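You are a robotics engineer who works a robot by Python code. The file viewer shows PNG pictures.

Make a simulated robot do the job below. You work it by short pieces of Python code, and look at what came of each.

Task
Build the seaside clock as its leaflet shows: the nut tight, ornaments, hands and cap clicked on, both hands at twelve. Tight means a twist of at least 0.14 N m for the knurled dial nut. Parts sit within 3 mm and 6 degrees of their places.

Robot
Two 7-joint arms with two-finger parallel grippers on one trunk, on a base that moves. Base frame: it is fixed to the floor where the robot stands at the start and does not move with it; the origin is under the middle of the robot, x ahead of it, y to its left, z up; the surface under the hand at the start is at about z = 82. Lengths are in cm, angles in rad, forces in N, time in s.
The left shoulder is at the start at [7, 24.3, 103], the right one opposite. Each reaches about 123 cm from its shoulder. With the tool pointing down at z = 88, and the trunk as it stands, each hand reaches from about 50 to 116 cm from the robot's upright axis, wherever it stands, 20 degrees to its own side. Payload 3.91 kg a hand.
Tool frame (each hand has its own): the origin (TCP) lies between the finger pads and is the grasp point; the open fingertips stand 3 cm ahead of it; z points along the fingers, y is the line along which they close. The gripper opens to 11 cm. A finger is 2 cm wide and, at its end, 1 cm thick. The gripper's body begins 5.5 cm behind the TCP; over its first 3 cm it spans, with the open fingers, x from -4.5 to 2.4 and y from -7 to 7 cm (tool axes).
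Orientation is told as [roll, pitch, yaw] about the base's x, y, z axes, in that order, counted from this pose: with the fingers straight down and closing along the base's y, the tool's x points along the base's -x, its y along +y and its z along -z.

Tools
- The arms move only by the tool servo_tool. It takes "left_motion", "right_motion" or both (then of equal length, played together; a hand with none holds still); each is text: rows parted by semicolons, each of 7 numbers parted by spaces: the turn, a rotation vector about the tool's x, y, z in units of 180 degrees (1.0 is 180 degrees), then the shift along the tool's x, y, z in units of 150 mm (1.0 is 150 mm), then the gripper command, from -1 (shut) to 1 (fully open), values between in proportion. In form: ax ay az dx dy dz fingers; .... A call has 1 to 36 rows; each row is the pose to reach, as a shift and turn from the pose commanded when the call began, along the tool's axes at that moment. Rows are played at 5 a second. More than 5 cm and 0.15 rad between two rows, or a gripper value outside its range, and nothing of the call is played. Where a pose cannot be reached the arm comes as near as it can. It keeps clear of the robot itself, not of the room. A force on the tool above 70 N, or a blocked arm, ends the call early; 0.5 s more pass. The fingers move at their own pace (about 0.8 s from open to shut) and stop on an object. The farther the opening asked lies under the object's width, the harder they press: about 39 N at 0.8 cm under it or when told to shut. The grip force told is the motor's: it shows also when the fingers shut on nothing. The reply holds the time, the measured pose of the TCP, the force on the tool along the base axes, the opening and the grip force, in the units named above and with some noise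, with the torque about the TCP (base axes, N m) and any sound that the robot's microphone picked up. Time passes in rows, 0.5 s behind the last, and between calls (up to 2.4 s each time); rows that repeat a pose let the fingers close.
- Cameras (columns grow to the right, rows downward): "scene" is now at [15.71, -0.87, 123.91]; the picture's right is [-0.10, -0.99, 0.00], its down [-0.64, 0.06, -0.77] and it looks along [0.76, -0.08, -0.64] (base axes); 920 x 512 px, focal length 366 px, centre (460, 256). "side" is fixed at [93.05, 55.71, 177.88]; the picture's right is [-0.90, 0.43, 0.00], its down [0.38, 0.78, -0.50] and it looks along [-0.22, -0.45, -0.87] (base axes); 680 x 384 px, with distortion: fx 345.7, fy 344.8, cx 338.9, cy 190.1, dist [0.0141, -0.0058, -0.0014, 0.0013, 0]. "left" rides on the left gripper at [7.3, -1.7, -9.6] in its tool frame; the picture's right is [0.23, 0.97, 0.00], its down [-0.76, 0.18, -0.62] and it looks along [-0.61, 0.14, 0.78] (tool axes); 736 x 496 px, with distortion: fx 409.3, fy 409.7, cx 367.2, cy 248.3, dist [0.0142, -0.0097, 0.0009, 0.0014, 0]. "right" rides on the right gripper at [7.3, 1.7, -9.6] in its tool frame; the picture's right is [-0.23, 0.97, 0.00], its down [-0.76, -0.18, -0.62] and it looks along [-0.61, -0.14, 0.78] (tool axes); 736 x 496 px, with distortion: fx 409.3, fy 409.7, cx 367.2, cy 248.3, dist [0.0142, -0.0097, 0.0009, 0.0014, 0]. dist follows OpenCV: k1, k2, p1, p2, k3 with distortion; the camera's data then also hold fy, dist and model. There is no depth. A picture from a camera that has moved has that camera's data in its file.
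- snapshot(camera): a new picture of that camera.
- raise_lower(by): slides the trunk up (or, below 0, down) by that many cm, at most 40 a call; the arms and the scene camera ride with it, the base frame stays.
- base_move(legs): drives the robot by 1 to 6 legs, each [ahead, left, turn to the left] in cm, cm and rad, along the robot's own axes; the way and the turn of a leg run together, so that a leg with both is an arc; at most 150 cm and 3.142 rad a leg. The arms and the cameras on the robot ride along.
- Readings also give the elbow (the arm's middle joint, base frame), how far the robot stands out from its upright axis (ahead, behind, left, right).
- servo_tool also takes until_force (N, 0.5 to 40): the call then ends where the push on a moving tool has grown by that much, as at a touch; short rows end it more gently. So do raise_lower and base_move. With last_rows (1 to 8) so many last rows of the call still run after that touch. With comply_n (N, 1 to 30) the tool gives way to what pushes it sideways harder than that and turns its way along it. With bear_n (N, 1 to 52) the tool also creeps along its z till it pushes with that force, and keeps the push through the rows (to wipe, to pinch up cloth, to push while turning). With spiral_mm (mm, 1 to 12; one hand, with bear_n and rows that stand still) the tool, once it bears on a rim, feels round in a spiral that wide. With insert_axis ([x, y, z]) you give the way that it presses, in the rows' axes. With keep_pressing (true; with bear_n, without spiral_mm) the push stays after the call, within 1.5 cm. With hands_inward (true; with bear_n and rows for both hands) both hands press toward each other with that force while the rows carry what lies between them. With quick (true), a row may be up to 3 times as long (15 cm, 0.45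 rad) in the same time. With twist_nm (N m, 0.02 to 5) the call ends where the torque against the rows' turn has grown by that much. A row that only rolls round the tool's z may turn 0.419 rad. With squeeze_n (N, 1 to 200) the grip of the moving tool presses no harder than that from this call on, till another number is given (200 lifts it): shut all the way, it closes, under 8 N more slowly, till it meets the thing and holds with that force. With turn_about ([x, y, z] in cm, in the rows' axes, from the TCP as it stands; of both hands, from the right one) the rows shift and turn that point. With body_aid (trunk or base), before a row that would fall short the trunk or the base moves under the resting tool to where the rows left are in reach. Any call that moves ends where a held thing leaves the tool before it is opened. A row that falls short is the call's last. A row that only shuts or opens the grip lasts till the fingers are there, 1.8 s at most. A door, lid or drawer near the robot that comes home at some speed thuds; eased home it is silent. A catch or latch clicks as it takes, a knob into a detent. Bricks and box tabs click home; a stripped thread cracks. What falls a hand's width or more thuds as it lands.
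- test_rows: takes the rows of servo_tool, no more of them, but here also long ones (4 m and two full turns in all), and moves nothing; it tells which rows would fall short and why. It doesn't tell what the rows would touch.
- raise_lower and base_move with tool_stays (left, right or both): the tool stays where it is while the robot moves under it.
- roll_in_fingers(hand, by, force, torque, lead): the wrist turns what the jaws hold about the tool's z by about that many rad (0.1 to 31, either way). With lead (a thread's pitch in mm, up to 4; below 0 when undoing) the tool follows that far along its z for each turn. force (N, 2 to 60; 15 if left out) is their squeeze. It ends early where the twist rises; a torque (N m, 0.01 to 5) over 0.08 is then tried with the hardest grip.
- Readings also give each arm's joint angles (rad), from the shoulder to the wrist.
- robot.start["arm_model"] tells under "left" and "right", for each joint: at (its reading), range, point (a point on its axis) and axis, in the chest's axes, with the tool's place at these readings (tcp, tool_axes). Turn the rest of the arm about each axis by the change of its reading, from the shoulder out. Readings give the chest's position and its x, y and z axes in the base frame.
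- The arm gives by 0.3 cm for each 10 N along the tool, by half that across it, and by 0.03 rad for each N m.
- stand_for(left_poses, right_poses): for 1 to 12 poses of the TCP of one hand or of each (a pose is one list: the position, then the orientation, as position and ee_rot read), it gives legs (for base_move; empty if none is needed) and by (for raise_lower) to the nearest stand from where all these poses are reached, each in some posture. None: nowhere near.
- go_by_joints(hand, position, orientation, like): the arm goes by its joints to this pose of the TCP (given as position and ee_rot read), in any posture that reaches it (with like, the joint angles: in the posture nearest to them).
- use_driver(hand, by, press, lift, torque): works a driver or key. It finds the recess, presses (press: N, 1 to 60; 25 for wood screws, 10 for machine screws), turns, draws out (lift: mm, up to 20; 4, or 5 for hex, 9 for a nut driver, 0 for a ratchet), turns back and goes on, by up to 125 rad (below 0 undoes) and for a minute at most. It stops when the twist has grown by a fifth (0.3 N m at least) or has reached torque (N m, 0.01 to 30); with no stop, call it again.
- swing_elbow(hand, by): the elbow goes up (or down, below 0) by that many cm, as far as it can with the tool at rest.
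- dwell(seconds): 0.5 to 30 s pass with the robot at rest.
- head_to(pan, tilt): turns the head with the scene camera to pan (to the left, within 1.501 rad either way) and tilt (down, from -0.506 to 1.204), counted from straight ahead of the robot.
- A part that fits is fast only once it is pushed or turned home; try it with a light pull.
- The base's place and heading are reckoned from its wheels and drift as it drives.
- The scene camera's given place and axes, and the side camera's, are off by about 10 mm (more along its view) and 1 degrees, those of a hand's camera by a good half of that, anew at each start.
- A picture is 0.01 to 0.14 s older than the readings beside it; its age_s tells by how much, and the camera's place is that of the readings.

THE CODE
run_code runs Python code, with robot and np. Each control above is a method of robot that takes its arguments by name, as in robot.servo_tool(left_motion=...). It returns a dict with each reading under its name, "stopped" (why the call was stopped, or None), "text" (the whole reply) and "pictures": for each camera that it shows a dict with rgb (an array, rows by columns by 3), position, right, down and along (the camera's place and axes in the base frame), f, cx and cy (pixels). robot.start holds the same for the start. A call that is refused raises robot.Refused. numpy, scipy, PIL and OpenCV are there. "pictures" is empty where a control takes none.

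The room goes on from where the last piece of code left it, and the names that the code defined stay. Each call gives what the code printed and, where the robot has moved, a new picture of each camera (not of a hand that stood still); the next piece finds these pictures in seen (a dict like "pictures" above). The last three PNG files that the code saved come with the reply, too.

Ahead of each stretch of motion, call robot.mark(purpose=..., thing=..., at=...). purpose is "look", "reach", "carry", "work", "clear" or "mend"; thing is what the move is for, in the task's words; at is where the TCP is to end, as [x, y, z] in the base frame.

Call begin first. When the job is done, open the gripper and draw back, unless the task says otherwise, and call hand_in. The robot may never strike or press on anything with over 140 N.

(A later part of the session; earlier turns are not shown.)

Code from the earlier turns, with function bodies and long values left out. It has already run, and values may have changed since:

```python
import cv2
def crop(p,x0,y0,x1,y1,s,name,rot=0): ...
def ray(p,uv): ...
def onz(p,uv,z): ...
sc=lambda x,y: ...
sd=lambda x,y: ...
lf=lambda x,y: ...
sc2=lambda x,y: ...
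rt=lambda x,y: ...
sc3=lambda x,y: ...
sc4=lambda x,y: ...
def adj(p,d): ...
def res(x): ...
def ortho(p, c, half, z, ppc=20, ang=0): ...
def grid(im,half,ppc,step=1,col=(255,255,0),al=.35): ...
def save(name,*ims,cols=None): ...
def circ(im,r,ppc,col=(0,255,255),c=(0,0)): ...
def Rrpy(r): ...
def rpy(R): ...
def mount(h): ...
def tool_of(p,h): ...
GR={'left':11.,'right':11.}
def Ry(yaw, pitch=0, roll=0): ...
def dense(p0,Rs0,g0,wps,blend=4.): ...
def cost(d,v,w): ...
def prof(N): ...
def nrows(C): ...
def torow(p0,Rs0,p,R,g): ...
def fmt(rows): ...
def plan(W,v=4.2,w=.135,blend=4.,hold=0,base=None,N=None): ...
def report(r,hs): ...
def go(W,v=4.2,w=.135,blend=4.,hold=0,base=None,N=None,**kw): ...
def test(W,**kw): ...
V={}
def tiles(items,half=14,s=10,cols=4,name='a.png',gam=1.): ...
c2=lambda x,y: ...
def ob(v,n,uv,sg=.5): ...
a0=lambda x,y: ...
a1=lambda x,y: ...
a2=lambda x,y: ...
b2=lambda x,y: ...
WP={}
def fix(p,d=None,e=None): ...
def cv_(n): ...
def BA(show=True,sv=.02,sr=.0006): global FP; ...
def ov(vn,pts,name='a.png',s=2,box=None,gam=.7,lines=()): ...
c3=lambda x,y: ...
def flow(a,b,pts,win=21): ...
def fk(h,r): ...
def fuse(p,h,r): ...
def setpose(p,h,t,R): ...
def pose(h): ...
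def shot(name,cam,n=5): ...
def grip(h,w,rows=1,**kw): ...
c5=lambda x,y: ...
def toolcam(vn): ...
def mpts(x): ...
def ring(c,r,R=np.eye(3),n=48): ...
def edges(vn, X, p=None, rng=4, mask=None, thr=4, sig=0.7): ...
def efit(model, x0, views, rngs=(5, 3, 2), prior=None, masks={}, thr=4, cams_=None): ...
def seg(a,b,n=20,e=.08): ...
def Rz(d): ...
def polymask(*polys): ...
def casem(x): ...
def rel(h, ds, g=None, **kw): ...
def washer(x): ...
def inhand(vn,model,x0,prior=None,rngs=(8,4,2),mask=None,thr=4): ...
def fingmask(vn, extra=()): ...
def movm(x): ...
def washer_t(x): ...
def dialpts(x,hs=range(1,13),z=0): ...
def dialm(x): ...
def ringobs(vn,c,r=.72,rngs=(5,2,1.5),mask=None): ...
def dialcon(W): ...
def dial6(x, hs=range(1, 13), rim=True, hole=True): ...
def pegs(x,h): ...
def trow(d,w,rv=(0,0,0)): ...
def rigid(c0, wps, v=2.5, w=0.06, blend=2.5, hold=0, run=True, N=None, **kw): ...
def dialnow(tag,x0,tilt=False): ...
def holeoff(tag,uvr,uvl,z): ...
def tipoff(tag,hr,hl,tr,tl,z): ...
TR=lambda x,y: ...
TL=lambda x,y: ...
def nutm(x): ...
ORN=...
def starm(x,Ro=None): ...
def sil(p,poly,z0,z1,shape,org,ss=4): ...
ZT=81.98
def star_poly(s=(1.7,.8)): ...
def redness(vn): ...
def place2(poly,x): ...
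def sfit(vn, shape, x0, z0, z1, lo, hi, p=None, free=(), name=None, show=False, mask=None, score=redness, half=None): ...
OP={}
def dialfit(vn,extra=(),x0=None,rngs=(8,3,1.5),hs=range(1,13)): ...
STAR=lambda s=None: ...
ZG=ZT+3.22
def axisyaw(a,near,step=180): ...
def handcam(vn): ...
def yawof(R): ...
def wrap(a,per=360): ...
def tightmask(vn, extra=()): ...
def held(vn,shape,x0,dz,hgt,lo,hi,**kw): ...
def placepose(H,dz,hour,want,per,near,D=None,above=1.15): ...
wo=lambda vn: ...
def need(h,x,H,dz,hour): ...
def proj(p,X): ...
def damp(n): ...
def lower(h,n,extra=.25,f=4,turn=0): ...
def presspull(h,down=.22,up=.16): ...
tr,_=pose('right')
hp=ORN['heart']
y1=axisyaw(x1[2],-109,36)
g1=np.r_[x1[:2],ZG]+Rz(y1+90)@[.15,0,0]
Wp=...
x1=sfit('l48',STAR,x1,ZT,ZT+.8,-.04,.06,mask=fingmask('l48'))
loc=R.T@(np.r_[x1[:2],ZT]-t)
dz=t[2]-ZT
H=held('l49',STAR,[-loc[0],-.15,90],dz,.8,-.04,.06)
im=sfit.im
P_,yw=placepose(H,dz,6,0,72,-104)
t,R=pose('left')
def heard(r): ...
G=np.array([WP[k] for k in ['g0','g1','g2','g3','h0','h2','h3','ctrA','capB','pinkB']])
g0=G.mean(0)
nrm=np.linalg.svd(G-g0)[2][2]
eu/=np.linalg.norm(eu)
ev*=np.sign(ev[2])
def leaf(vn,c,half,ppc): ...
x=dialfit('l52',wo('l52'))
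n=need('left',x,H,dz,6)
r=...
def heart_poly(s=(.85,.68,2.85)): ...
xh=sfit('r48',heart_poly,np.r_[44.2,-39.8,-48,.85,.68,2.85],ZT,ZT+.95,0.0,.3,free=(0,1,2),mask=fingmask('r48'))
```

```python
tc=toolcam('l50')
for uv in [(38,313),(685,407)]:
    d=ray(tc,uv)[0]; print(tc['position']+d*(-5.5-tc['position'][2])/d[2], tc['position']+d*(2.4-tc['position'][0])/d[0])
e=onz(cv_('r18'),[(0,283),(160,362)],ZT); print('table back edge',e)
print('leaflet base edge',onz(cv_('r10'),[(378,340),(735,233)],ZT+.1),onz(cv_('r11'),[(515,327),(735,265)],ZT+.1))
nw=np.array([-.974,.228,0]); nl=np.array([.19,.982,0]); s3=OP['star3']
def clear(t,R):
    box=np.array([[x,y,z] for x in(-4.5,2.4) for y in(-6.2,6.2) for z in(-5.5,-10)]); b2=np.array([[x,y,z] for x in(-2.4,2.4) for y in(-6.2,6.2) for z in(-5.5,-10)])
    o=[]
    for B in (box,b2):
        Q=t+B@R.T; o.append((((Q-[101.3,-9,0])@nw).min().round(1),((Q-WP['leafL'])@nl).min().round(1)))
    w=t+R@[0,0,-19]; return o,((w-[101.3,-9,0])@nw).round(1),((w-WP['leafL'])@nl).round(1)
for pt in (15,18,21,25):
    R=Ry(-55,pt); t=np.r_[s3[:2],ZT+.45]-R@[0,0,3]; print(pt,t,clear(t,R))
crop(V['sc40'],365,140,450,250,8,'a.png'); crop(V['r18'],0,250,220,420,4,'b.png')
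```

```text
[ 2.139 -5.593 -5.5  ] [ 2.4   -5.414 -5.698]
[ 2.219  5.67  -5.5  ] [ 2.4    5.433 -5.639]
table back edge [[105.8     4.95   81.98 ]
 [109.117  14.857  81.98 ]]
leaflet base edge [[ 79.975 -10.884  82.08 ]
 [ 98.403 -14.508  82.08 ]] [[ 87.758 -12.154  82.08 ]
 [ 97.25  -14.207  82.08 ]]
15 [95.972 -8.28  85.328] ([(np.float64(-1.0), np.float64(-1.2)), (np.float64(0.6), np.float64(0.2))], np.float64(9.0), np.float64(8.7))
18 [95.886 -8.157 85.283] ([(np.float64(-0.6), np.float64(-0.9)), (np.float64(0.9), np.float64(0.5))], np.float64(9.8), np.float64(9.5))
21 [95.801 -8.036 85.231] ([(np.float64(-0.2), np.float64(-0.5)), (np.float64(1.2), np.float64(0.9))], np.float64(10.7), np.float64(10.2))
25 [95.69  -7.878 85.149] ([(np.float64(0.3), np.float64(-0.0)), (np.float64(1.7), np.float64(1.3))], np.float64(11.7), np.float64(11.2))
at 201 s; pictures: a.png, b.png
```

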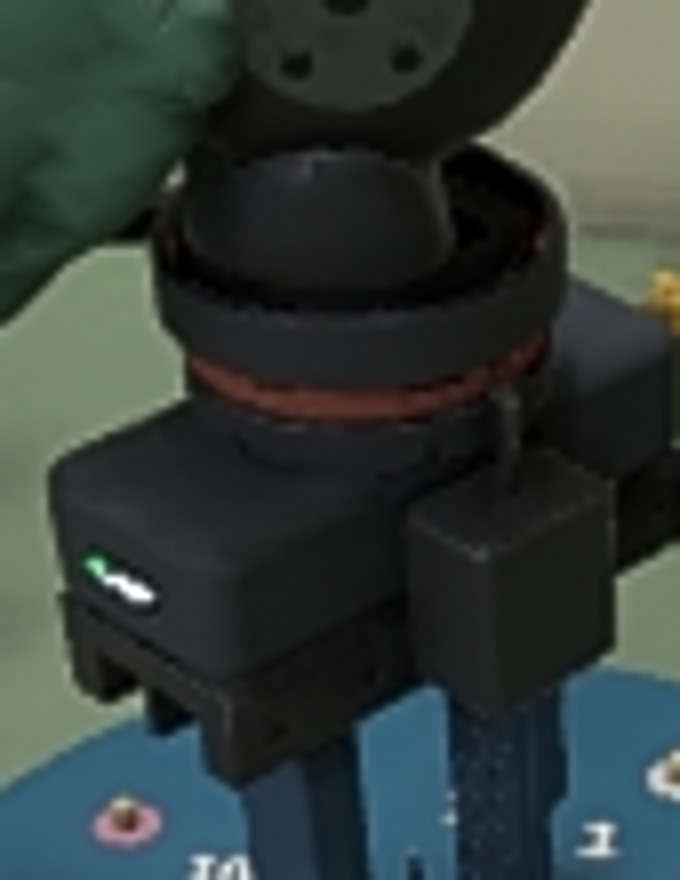

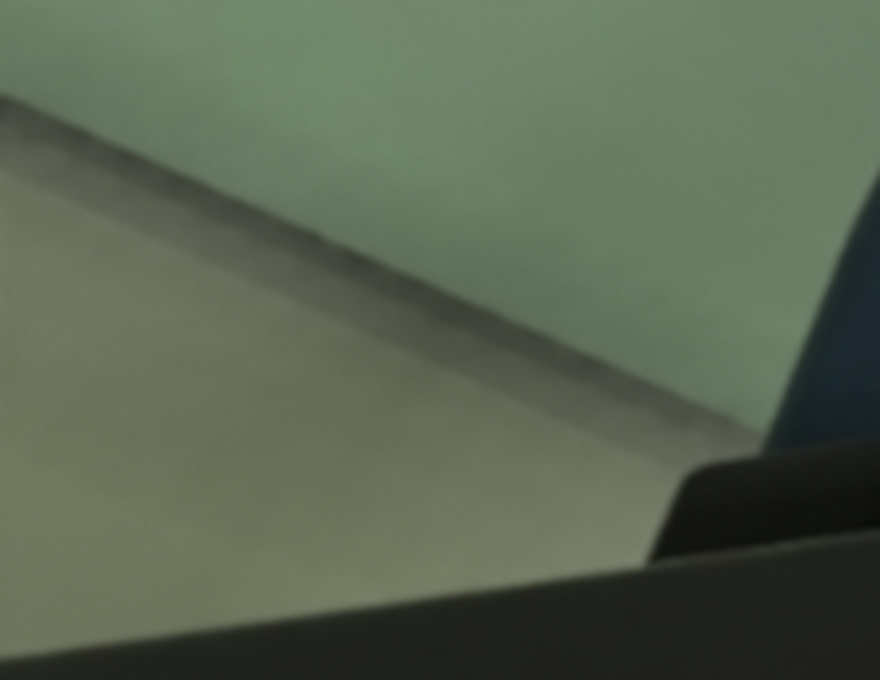

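```python
robot.mark(purpose='clear',thing='star ornament',at=[54.2,1.5,93])
r=grip('left',4.); shot('l53','left',3); DIAL=dialfit('l53',wo('l53'),hs=(1,2,4,5,7,8,9,10,11,12))
HEART=lambda s=None: heart_poly((.88,.695,2.97))
tl,_=pose('left'); R3=Ry(-55,17); t3=np.r_[s3[:2],ZT+.48]-R3@[0,0,3]+Rz(35)@[.15,0,0]
yh=axisyaw(xh[2],-135); gh=np.r_[xh[:2],ZG]
Wp={'left':[(tl+[.5,.3,4.8],Ry(-101),4.),(t3-R3@[0,0,9.5]+[-1.5,1,0],Ry(-58,15),4.1),(t3-R3@[0,0,3],R3,4.1)],
    'right':[(gh+[0,0,1.3],Ry(yh),4.1),(gh+[0,0,.03],Ry(yh),3.9)]}
test(Wp,blend=2.5)
robot.mark(purpose='reach',thing='star ornament',at=list(t3))
r=go(Wp,blend=2.5,hold=1)
shot('l54','left'); shot('r54','right'); shot('sc54','scene')
x3=sfit('l54',STAR,s3,ZT,ZT+.8,-.04,.06,mask=fingmask('l54')); print('star3',x3,sfit.err); im=sfit.im
xh=sfit('r54',HEART,xh[:3],ZT,ZT+.95,0,.3,mask=fingmask('r54')); t,R=pose('right'); print('heart',xh,sfit.err,'in tool',R.T@(np.r_[xh[:2],ZT]-t)); save('a.png',im,sfit.im)
```

```text
stopped: None t 201.1
   left joints allow a turn about the tool's z of: [2.793, -3.142]
left tcp [54.268  1.444 88.88 ] rpy [   0.29    0.01 -104.1 ] read [54.24, 1.45, 88.86] F [0.1, 0.3, 0.6] T [-0.01, 0.02, -0.02] w 4.01 gf 0.2 
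    q [1.522, 0.593, -1.417, 2.25, 1.607, -1.691, -0.162] elbow [53.99, 51.54, 102.11]
l53 dial [ 62.576  -0.171  85.484 -12.933] (138, np.float64(0.09161336171104198))
14 rows: every row is in reach
stopped: None t 204.6
   left joints allow a turn about the tool's z of: [2.967, -2.967] | right joints allow a turn about the tool's z of: [2.618, -3.142]
left tcp [95.497 -7.21  88.197] rpy [ -0.21 -17.16 -55.13] read [95.41, -7.22, 88.19] F [0.6, 0.1, 0.1] T [-0.01, 0.0, -0.01] w 4.01 gf 0.1 
    q [1.504, 0.288, -1.382, 1.257, 1.459, -1.403, -0.009] elbow [59.88, 36.34, 100.6]
right tcp [ 44.109 -39.671  85.161] rpy [  -0.26    0.   -141.96] read [44.08, -39.66, 85.2] F [0.6, -0.9, -0.2] T [0.01, -0.01, -0.03] w 3.91 gf 0.1 
    q [1.405, 1.55, -1.368, 2.515, -1.548, 1.592, 0.302] elbow [11.46, -77.96, 103.26]
star3 [ 96.508  -8.802 -37.   ] 0.14422831569564645
heart [ 43.983 -39.711 -51.715] 0.05722184806714907 in tool [-0.124 -0.031  3.181]
at 205 s; pictures: scene, right, left, side, a.png
```

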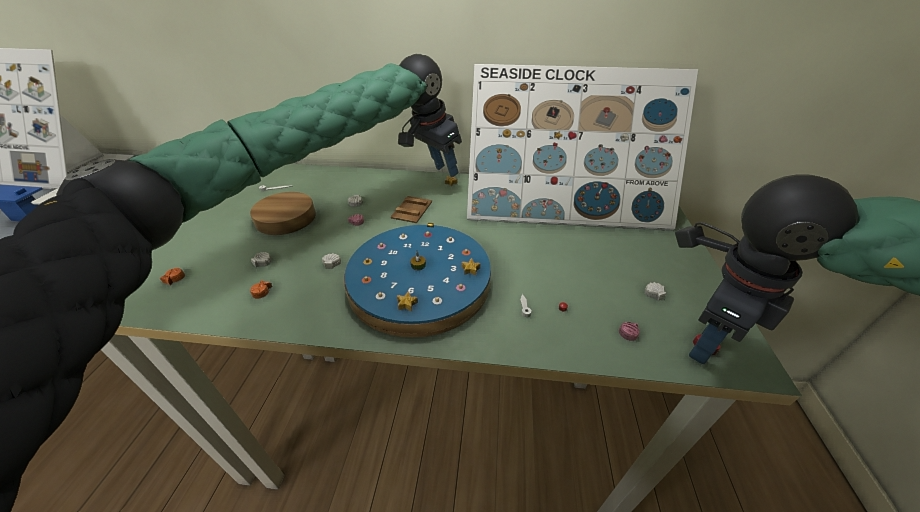

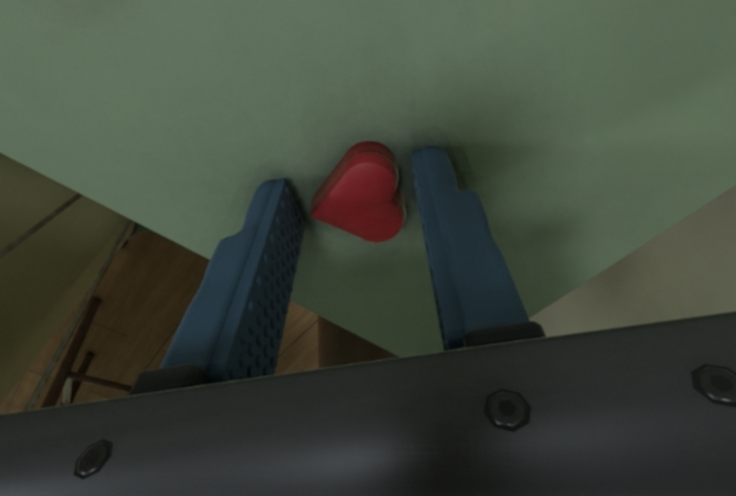

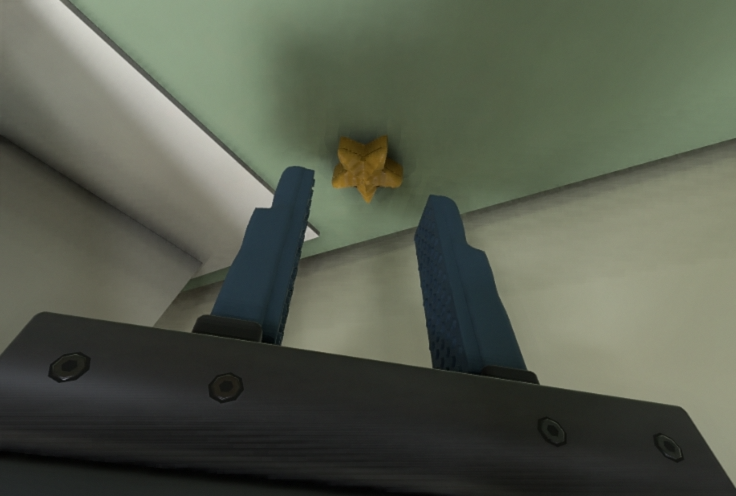

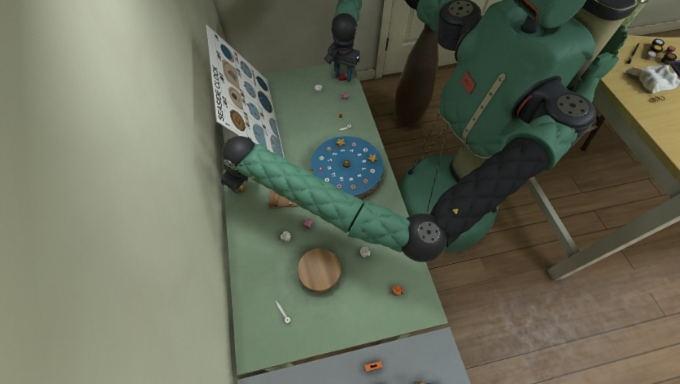

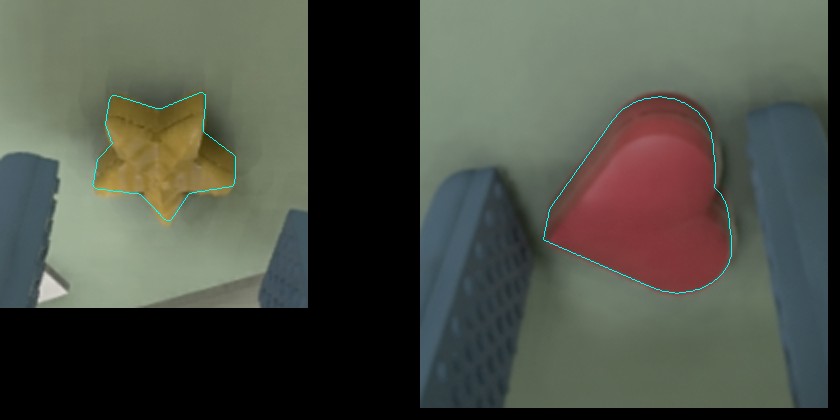

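```python
for hg in (.9,1.,1.1):
    a=sfit('l54',STAR,x3,ZT,ZT+hg,-.02,.08,mask=fingmask('l54')); e=sfit.err; b=sfit('r54',HEART,xh,ZT,ZT+hg,.05,.3,mask=fingmask('r54')); print(hg,a,e,b,sfit.err)
x3=sfit('l54',STAR,x3,ZT,ZT+1.,-.02,.08,mask=fingmask('l54'))
t3=np.r_[x3[:2],ZT+.46]-R3@[0,0,3]+Rz(35)@[.15,0,0]
r=go({'left':[(t3-R3@[0,0,1.2],R3,3.9),(t3,R3,3.8)]},v=.9,blend=.4,until_force=5)
shot('l55','left',3); a=sfit('l55',STAR,x3,ZT,ZT+1.,-.02,.08,mask=fingmask('l55')); t,R=pose('left'); loc=R.T@(np.r_[a[:2],ZT+.46]-t); print(a,'in tool',loc); im=sfit.im
assert r['stopped'] is None and abs(loc[0])<.25 and abs(loc[2]-3)<.2
r=robot.servo_tool(left_motion=fmt([trow([0,0,0],1.8)]),right_motion=fmt([trow([0,0,0],1.8)]),squeeze_n=30); GR.update(left=1.8,right=1.8); report(r,['left','right'])
shot('l56','left'); shot('r56','right')
b=sfit('l56',STAR,a,ZT,ZT+1.,-.02,.08,mask=tightmask('l56')); print(b,sfit.err); im2=sfit.im
t,R=pose('right'); dzh=t[2]-ZT; Hh=held('r56',HEART,[.1,0,90],dzh,1.,.05,.3); save('a.png',im,im2,sfit.im)
```

```text
0.9 [ 96.492  -8.783 -37.075] 0.0716095464903275 [ 43.956 -39.719 -51.411] 0.06071620980588825
1.0 [ 96.465  -8.752 -37.236] 0.07738440310059347 [ 43.999 -39.707 -51.518] 0.05169406524026971
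1.1 [ 96.442  -8.727 -37.243] 0.10424618921066986 [ 44.038 -39.696 -51.719] 0.06301382142108415
stopped: None t 206.4
   left joints allow a turn about the tool's z of: [2.967, -2.967]
left tcp [96.185 -7.954 85.223] rpy [ -0.28 -17.07 -54.62] read [96.19, -8.05, 85.2] F [0.8, -0.6, 1.7] T [-0.01, -0.04, -0.03] w 3.84 gf 0.4 
    q [1.475, 0.267, -1.391, 1.227, 1.435, -1.381, -0.012] elbow [60.0, 34.92, 99.12]
[ 96.545  -8.826 -36.858] in tool [-0.062 -0.197  2.932]
stopped: None t 207.7
   left joints allow a turn about the tool's z of: [2.967, -2.967] | right joints allow a turn about the tool's z of: [2.618, -3.142]
left tcp [96.137 -8.016 85.208] rpy [ -0.08 -16.92 -54.7 ] read [96.15, -8.03, 85.2] F [0.5, -0.5, 0.3] T [-0.03, -0.02, 0.0] w 2.83 gf 26.9 
    q [1.475, 0.267, -1.391, 1.229, 1.431, -1.382, -0.012] elbow [60.0, 34.92, 99.12]
right tcp [ 44.042 -39.619  85.213] rpy [  -0.05    0.01 -141.95] read [44.05, -39.65, 85.23] F [-0.5, 0.0, 0.3] T [0.01, -0.01, 0.0] w 2.93 gf 26.7 
    q [1.403, 1.55, -1.367, 2.517, -1.552, 1.593, 0.304] elbow [11.46, -77.96, 103.26]
[ 96.565  -8.897 -37.733] 0.07045847085114
held [ 0.135 -0.024 90.346] err 0.033
at 208 s; pictures: scene, right, left, side, a.png
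```

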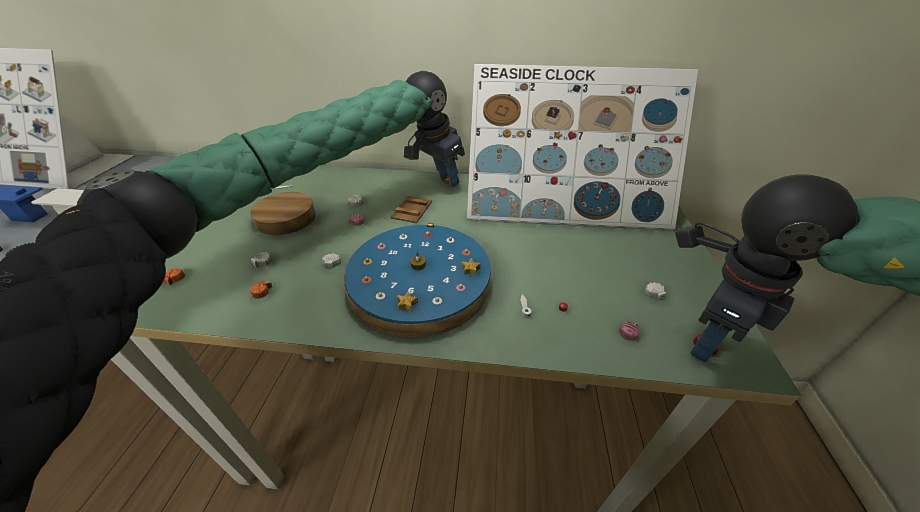

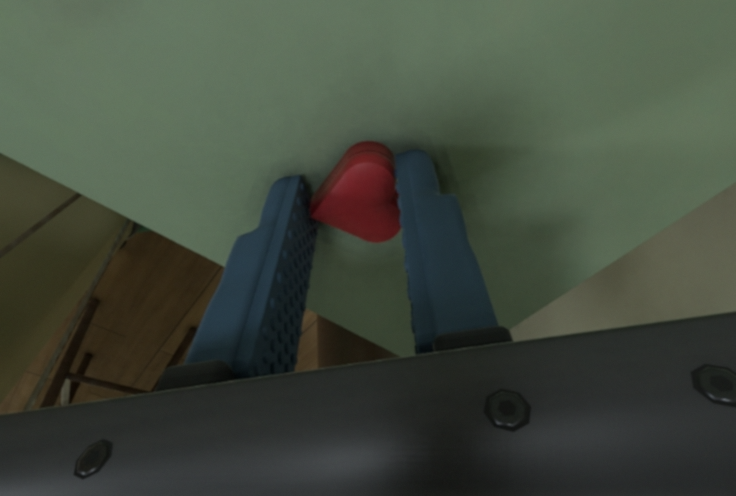

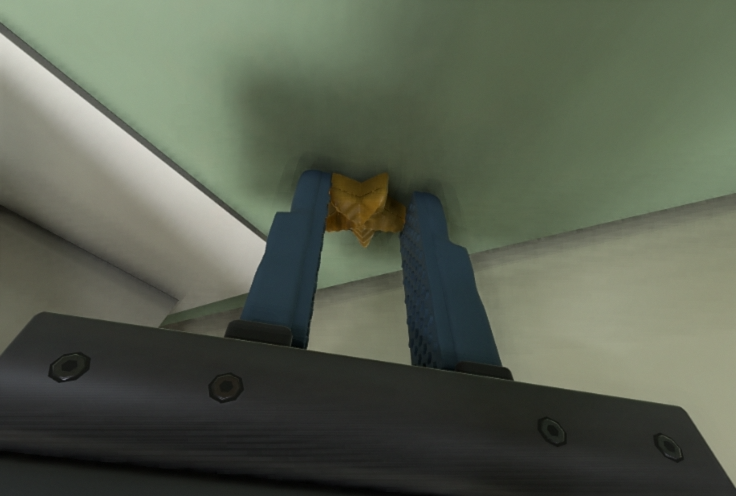

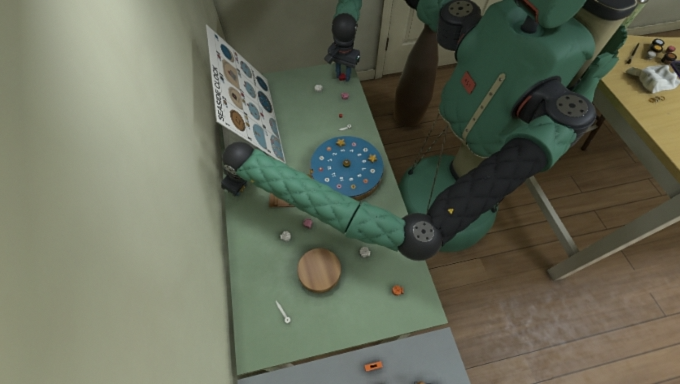

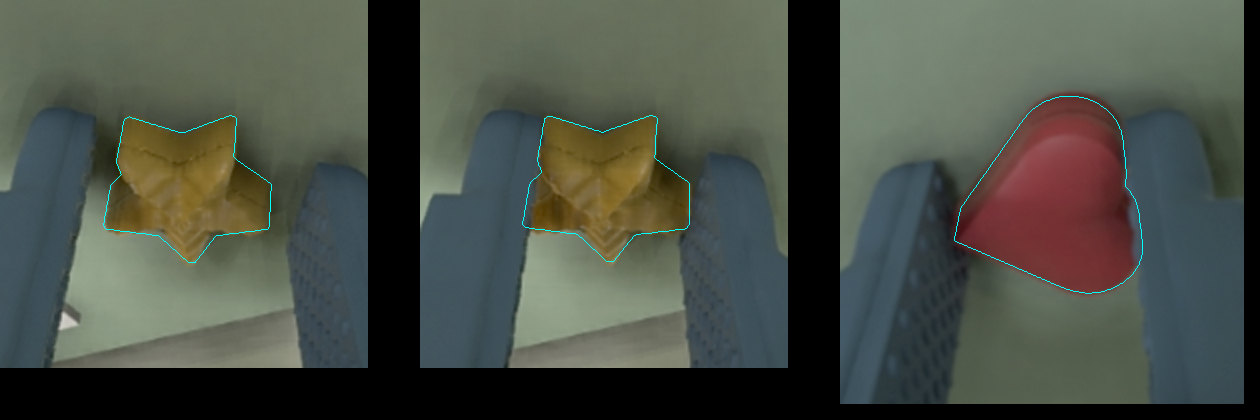

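```python
t,R=pose('left'); ct=R.T@(np.r_[b[:2],ZT]-t); dl=wrap(DIAL[3]-b[2]+47,72)-47; Rp=Rz(dl)@R; q=pegs(DIAL,9); tp=q+[0,0,1.15]-Rp@ct; print(ct,dl,tp)
robot.mark(purpose='carry',thing='star ornament',at=list(tp-[0,0,1.15]))
r=go({'left':[(t-R@[0,0,7.5],None),(tp+[2,0,2.2],Rp),(tp,Rp)]},blend=3,hold=1)
shot('l57','left'); x=dialfit('l57',wo('l57'),hs=(1,2,4,5,7,8,10,11,12)); t,R=pose('left'); n=pegs(x,9)-(t+R@ct); print('need',n)
ov('l57',[pegs(x,9)+[0,0,.6]],lines=dial6(x),s=1.5,box=(0,0,736,400))
```

```text
[ 0.015 -0.155  3.369] -47.2003775967337 [64.857  9.123 89.862]
stopped: None t 210.4
   left joints allow a turn about the tool's z of: [2.443, -3.491]
left tcp [64.922  9.16  89.796] rpy [  -0.26  -16.85 -101.75] read [64.94, 9.23, 89.86] F [-0.3, 0.1, 1.0] T [0.01, 0.01, -0.01] w 2.83 gf 27.2 
    q [1.41, 0.792, -1.279, 2.077, 1.695, -1.518, -0.501] elbow [47.12, 60.07, 98.49]
l57 dial [ 62.464  -0.168  85.455 -12.829] (118, np.float64(0.16933098220864853))
need [-0.185 -0.036 -1.113]
at 210 s; pictures: scene, left, side, a.png
```

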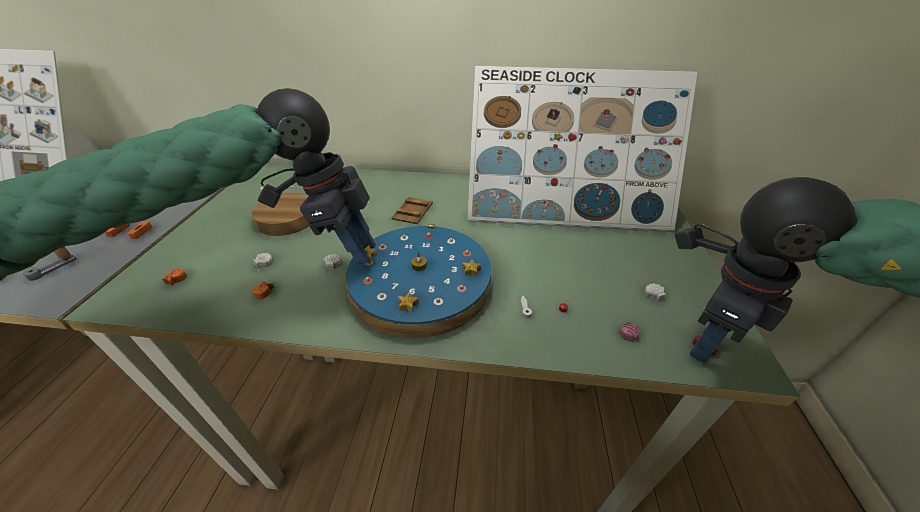

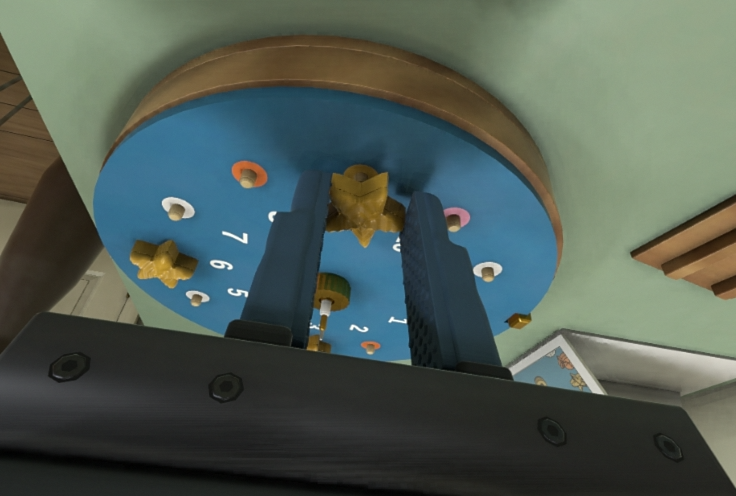

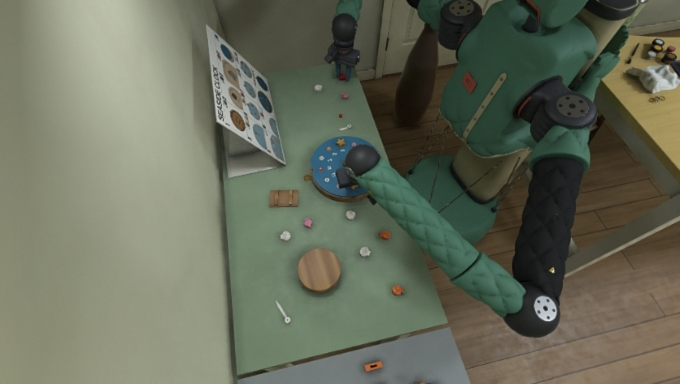

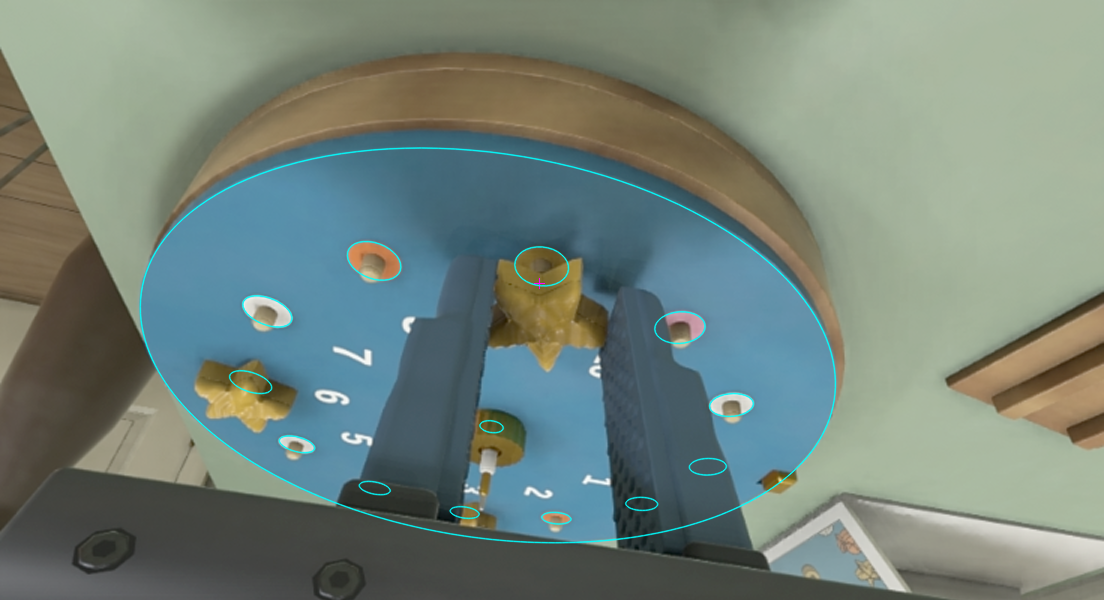

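```python
FREE=[1,2,4,5,7,8,9,10,11,12]
def seat(h,ct,hour,tag,n,thing,turn=0,extra=None):
    hs=[k for k in FREE if k!=hour]
    def nd(vn):
        shot(vn,h,3); x=dialfit(vn,(extra or wo)(vn),hs=hs); t,R=pose(h); n=pegs(x,hour)-(t+R@ct); print('need',n); return n,x
    r=lower(h,n,turn=turn); snap=bool(heard(r)); n,x=nd(h[0]+tag+'a')
    t,R=pose(h); robot.mark(purpose='work',thing=thing,at=list(t+[0,0,n[2]])); ax=R.T@[0,0,-1]; down=.2
    if not snap or n[2]<-.2:
        r=robot.servo_tool(**{h+'_motion':fmt([trow([0,0,0],GR[h])]*2)},bear_n=10,spiral_mm=2.5,**({} if ax[2]>.999 else {'insert_axis':list(ax)})); report(r,[h]); snap=snap or bool(heard(r)); n,x=nd(h[0]+tag+'b'); down=0
    if snap and n[2]>-.2:
        zs=((down,down,0) if down else ())+(-.15,-.15,-.15)
        r=robot.servo_tool(**{h+'_motion':fmt([trow(ax*z,GR[h]) for z in zs])}); report(r,[h]); print('pull',r.get(h+'_mean force'))
        return True,x
    return False,x
ok,x=seat('left',ct,9,'58',n,'star ornament'); print(ok)
ov('l58a',[],s=4,box=(260,120,480,290))
```

```text
stopped: stopped in row 6 (left hand): the force on the tool changed by as much as was asked; the commanded pose now lies on the row's line, as far along as the tool got t 212.3
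   left joints allow a turn about the tool's z of: [2.443, -3.491] | heard: snap | stopped in row 6 (left hand): the force on the tool changed by as much as was asked; the commanded pose now lies on the row's line, as far along as the tool got
left tcp [64.794  9.126 88.705] rpy [  -0.26  -16.89 -101.74] read [64.73, 9.17, 88.73] F [-0.5, -0.4, 1.3] T [-0.06, 0.01, -0.01] w 2.83 gf 27.1 
    q [1.395, 0.794, -1.286, 2.082, 1.679, -1.51, -0.501] elbow [46.83, 60.25, 97.65]
l58a dial [ 62.537  -0.104  85.553 -12.806] (92, np.float64(0.11087582856330525))
need [0.012 0.066 0.076]
stopped: None t 213.6
   left joints allow a turn about the tool's z of: [2.443, -3.491] | heard: pop
left tcp [64.614  9.179 88.863] rpy [  -0.12  -16.85 -101.83] read [64.64, 9.1, 88.84] F [1.2, -0.3, -0.7] T [-0.03, -0.07, 0.03] w 2.83 gf 27.6 
    q [1.395, 0.796, -1.283, 2.086, 1.679, -1.51, -0.499] elbow [47.18, 60.6, 97.55]
pull [1.85, -0.48, -0.11]
True
at 214 s; pictures: scene, left, side, a.png
```

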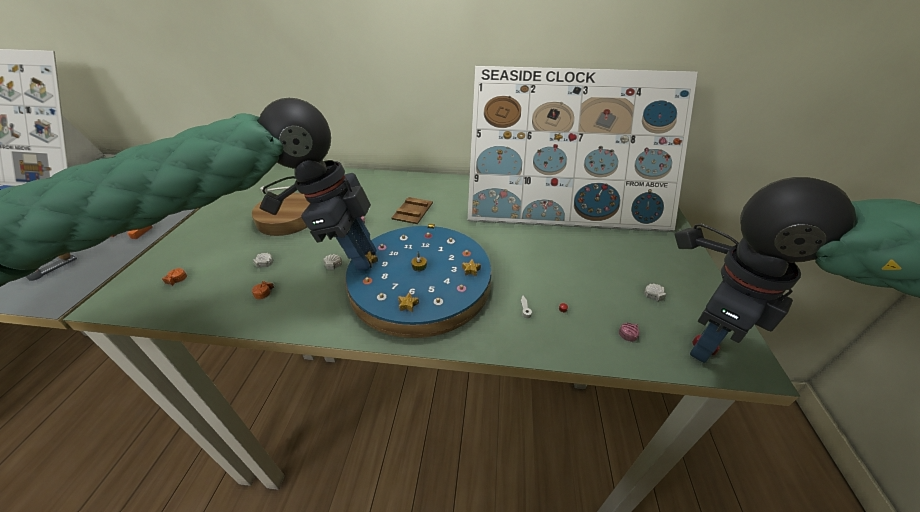

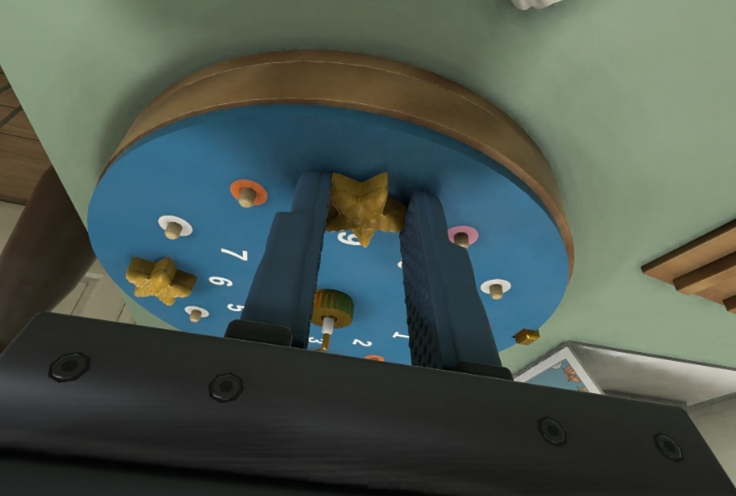

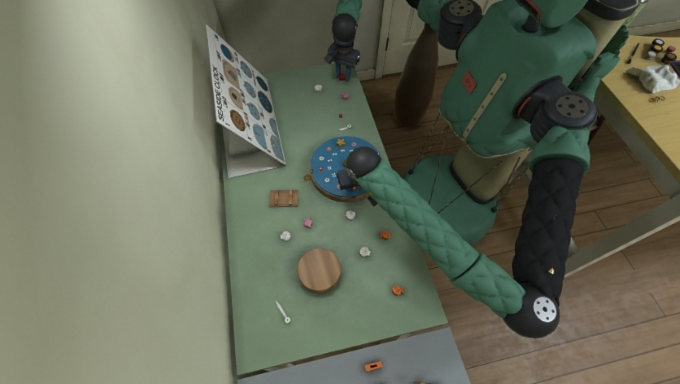

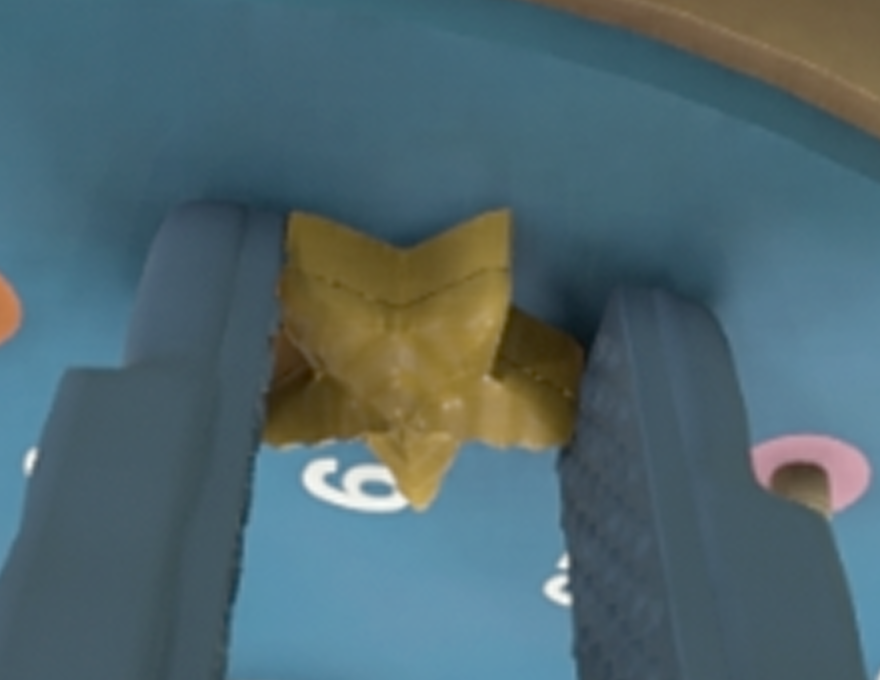

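```python
def heard(r,w='snap'): return any(l.startswith('heard') and w in l for l in r['text'].split('\n'))
robot.mark(purpose='mend',thing='star ornament',at=[64.75,9.14,88.7])
r=rel('left',[[.03,0,.3],[.05,0,.65]])
shot('l59','left',3); x=dialfit('l59',wo('l59'),hs=[k for k in FREE if k!=9]); t,R=pose('left'); n=pegs(x,9)-(t+R@ct); print('need',n)
r=lower('left',n)
shot('l60','left',3); x=dialfit('l60',wo('l60'),hs=[k for k in FREE if k!=9]); t,R=pose('left'); n=pegs(x,9)-(t+R@ct); print('need',n)
```

```text
stopped: None t 214.3
   left joints allow a turn about the tool's z of: [2.443, -3.491]
left tcp [64.789  9.182 89.446] rpy [  -0.2   -16.87 -101.8 ] read [64.81, 9.23, 89.45] F [-0.5, 0.0, 0.8] T [0.01, 0.02, -0.02] w 2.83 gf 26.9 
    q [1.401, 0.791, -1.279, 2.079, 1.688, -1.518, -0.499] elbow [46.91, 59.96, 97.86]
l59 dial [ 62.513  -0.02   85.61  -12.552] (118, np.float64(0.08409487973925972))
need [-0.047  0.102 -0.608]
stopped: stopped in row 4 (left hand): the force on the tool changed by as much as was asked; the commanded pose now lies on the row's line, as far along as the tool got t 215.9
   left joints allow a turn about the tool's z of: [2.443, -3.491] | stopped in row 4 (left hand): the force on the tool changed by as much as was asked; the commanded pose now lies on the row's line, as far along as the tool got
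left tcp [64.712  9.146 88.729] rpy [  -0.13  -16.96 -101.77] read [64.65, 9.13, 88.73] F [1.0, -2.3, 0.9] T [-0.09, -0.02, 0.0] w 2.83 gf 27.0 
    q [1.391, 0.796, -1.281, 2.084, 1.679, -1.51, -0.501] elbow [47.02, 60.68, 97.64]
l60 dial [ 62.514  -0.15   85.478 -12.559] (96, np.float64(0.09112636795143175))
need [ 0.029  0.014 -0.024]
at 216 s; pictures: scene, side
```

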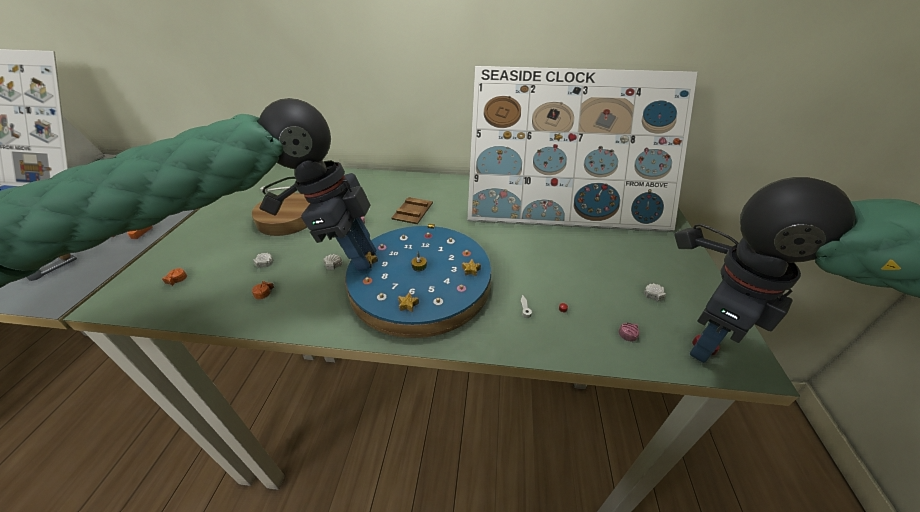

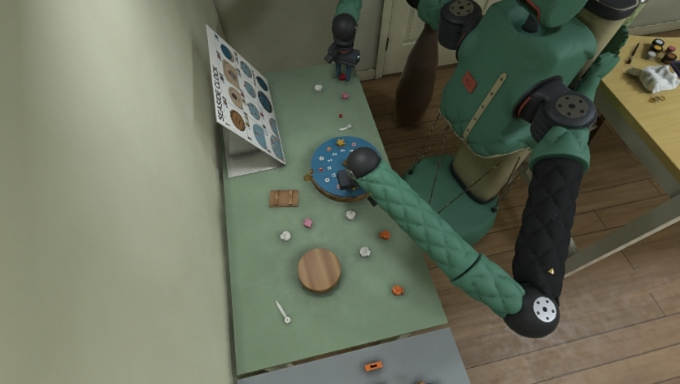

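```python
r=rel('left',[[0,0,-.15],[0,0,-.3],[0,0,-.3],[0,0,-.3]]); print(r.get('left_mean force'))
```

```text
stopped: None t 216.8
   left joints allow a turn about the tool's z of: [2.443, -3.491] | heard: snap
left tcp [64.708  9.256 88.707] rpy [  -0.21  -16.93 -101.72] read [64.69, 9.27, 88.7] F [-0.1, -2.7, 8.2] T [-0.07, 0.05, 0.01] w 2.83 gf 27.5 
    q [1.389, 0.796, -1.281, 2.082, 1.679, -1.51, -0.504] elbow [46.6, 60.42, 97.54]
[-0.15, -2.17, 7.8]
at 217 s; pictures: scene, side
```

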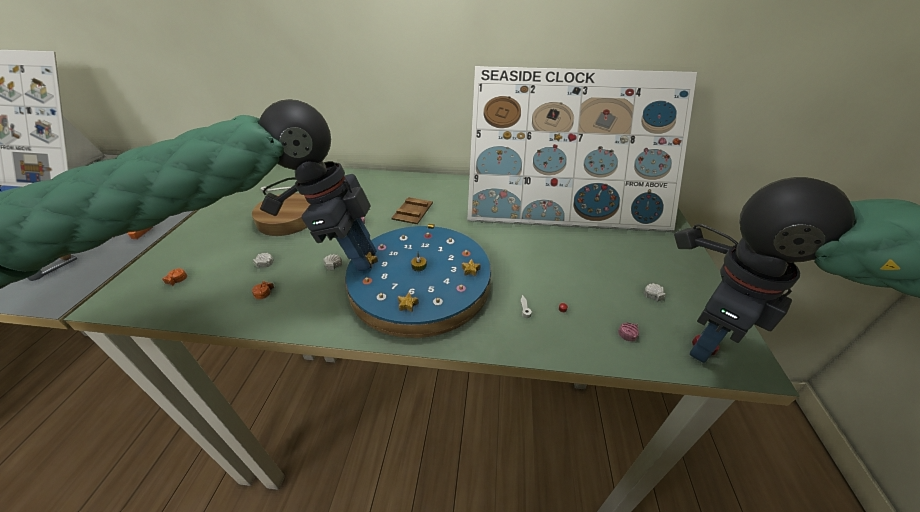

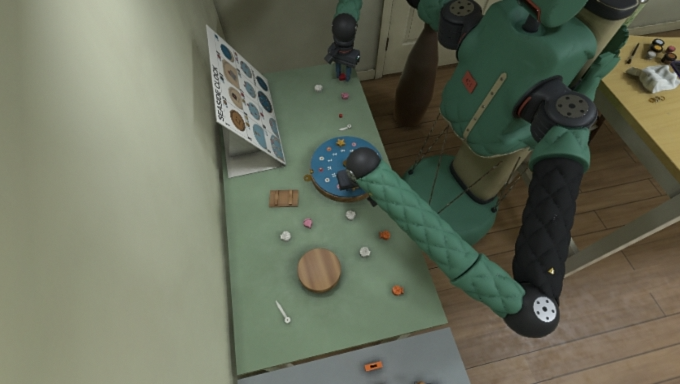

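```python
robot.mark(purpose='clear',thing='star ornament',at=[65,10,93])
t,R=pose('left'); r=robot.servo_tool(left_motion=fmt([trow(R.T@[0,0,.2],1.8),trow(R.T@[0,0,.28],4.)])); GR['left']=4.; report(r,['left'])
FREE.remove(9); shot('l61','left',3); DIAL=dialfit('l61',wo('l61'),hs=FREE)
def shell_poly(s=(1.52,1.52,.1,.66,.42)):
    L,W_,xs,hw,hd=s; an=np.linspace(np.pi/2,0,9); arc=np.c_[xs+(L-xs)*np.cos(an),W_*np.sin(an)]
    q=np.vstack([[-L,hw],[-L+hd,hw-.05],arc]); return np.vstack([q,q[-2::-1]*[1,-1]])
ims=[]
for n,v,a in [('shell1','l27',-5),('shell1','l43',-5),('shell3','r18',172),('shell2','r2',12),('shell4','l0',-53),('shell4','l17',-53)]:
    V[v].setdefault('w',8.2); x=sfit(v,shell_poly,np.r_[ORN[n][:2],a,1.52,1.52,.1,.66,.42],ZT,ZT+1.,-.06,-.025,free=(0,1,2,3) if v in('l27','r18','r2') else (),mask=fingmask(v)); print(n,v,x,round(sfit.err,3)); ims.append(sfit.im); 
    if v!='l43': OP[n]=x[:3]
save('a.png',*ims,cols=3)
```

```text
stopped: None t 217.5
   left joints allow a turn about the tool's z of: [2.443, -3.491]
left tcp [64.951  9.22  88.686] rpy [  -0.26  -17.   -101.76] read [65.0, 9.19, 88.69] F [-0.8, 0.4, 1.0] T [0.01, -0.03, -0.02] w 3.99 gf 0.1 
    q [1.389, 0.794, -1.281, 2.079, 1.681, -1.511, -0.504] elbow [47.03, 60.27, 97.28]
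l61 dial [ 62.661  -0.087  85.529 -12.75 ] (55, np.float64(0.07456067120724454))
shell1 l27 [68.912 15.476 -9.652  1.521  1.631 -0.15   0.692  0.42 ] 0.16
shell1 l43 [68.971 15.465  7.611  1.52   1.52   0.1    0.66   0.42 ] 0.071
shell3 r18 [ 89.452  13.098 171.743   1.501   1.486  -0.215   0.673   0.42 ] 0.083
shell2 r2 [ 55.194 -38.465  15.927   1.481   1.608  -0.163   0.756   0.42 ] 0.024
shell4 l0 [ 70.628  27.89  -51.166   1.52    1.52    0.1     0.66    0.42 ] 0.131
shell4 l17 [ 70.659  27.858 -51.891   1.52    1.52    0.1     0.66    0.42 ] 0.13
at 218 s; pictures: scene, left, side, a.png
```

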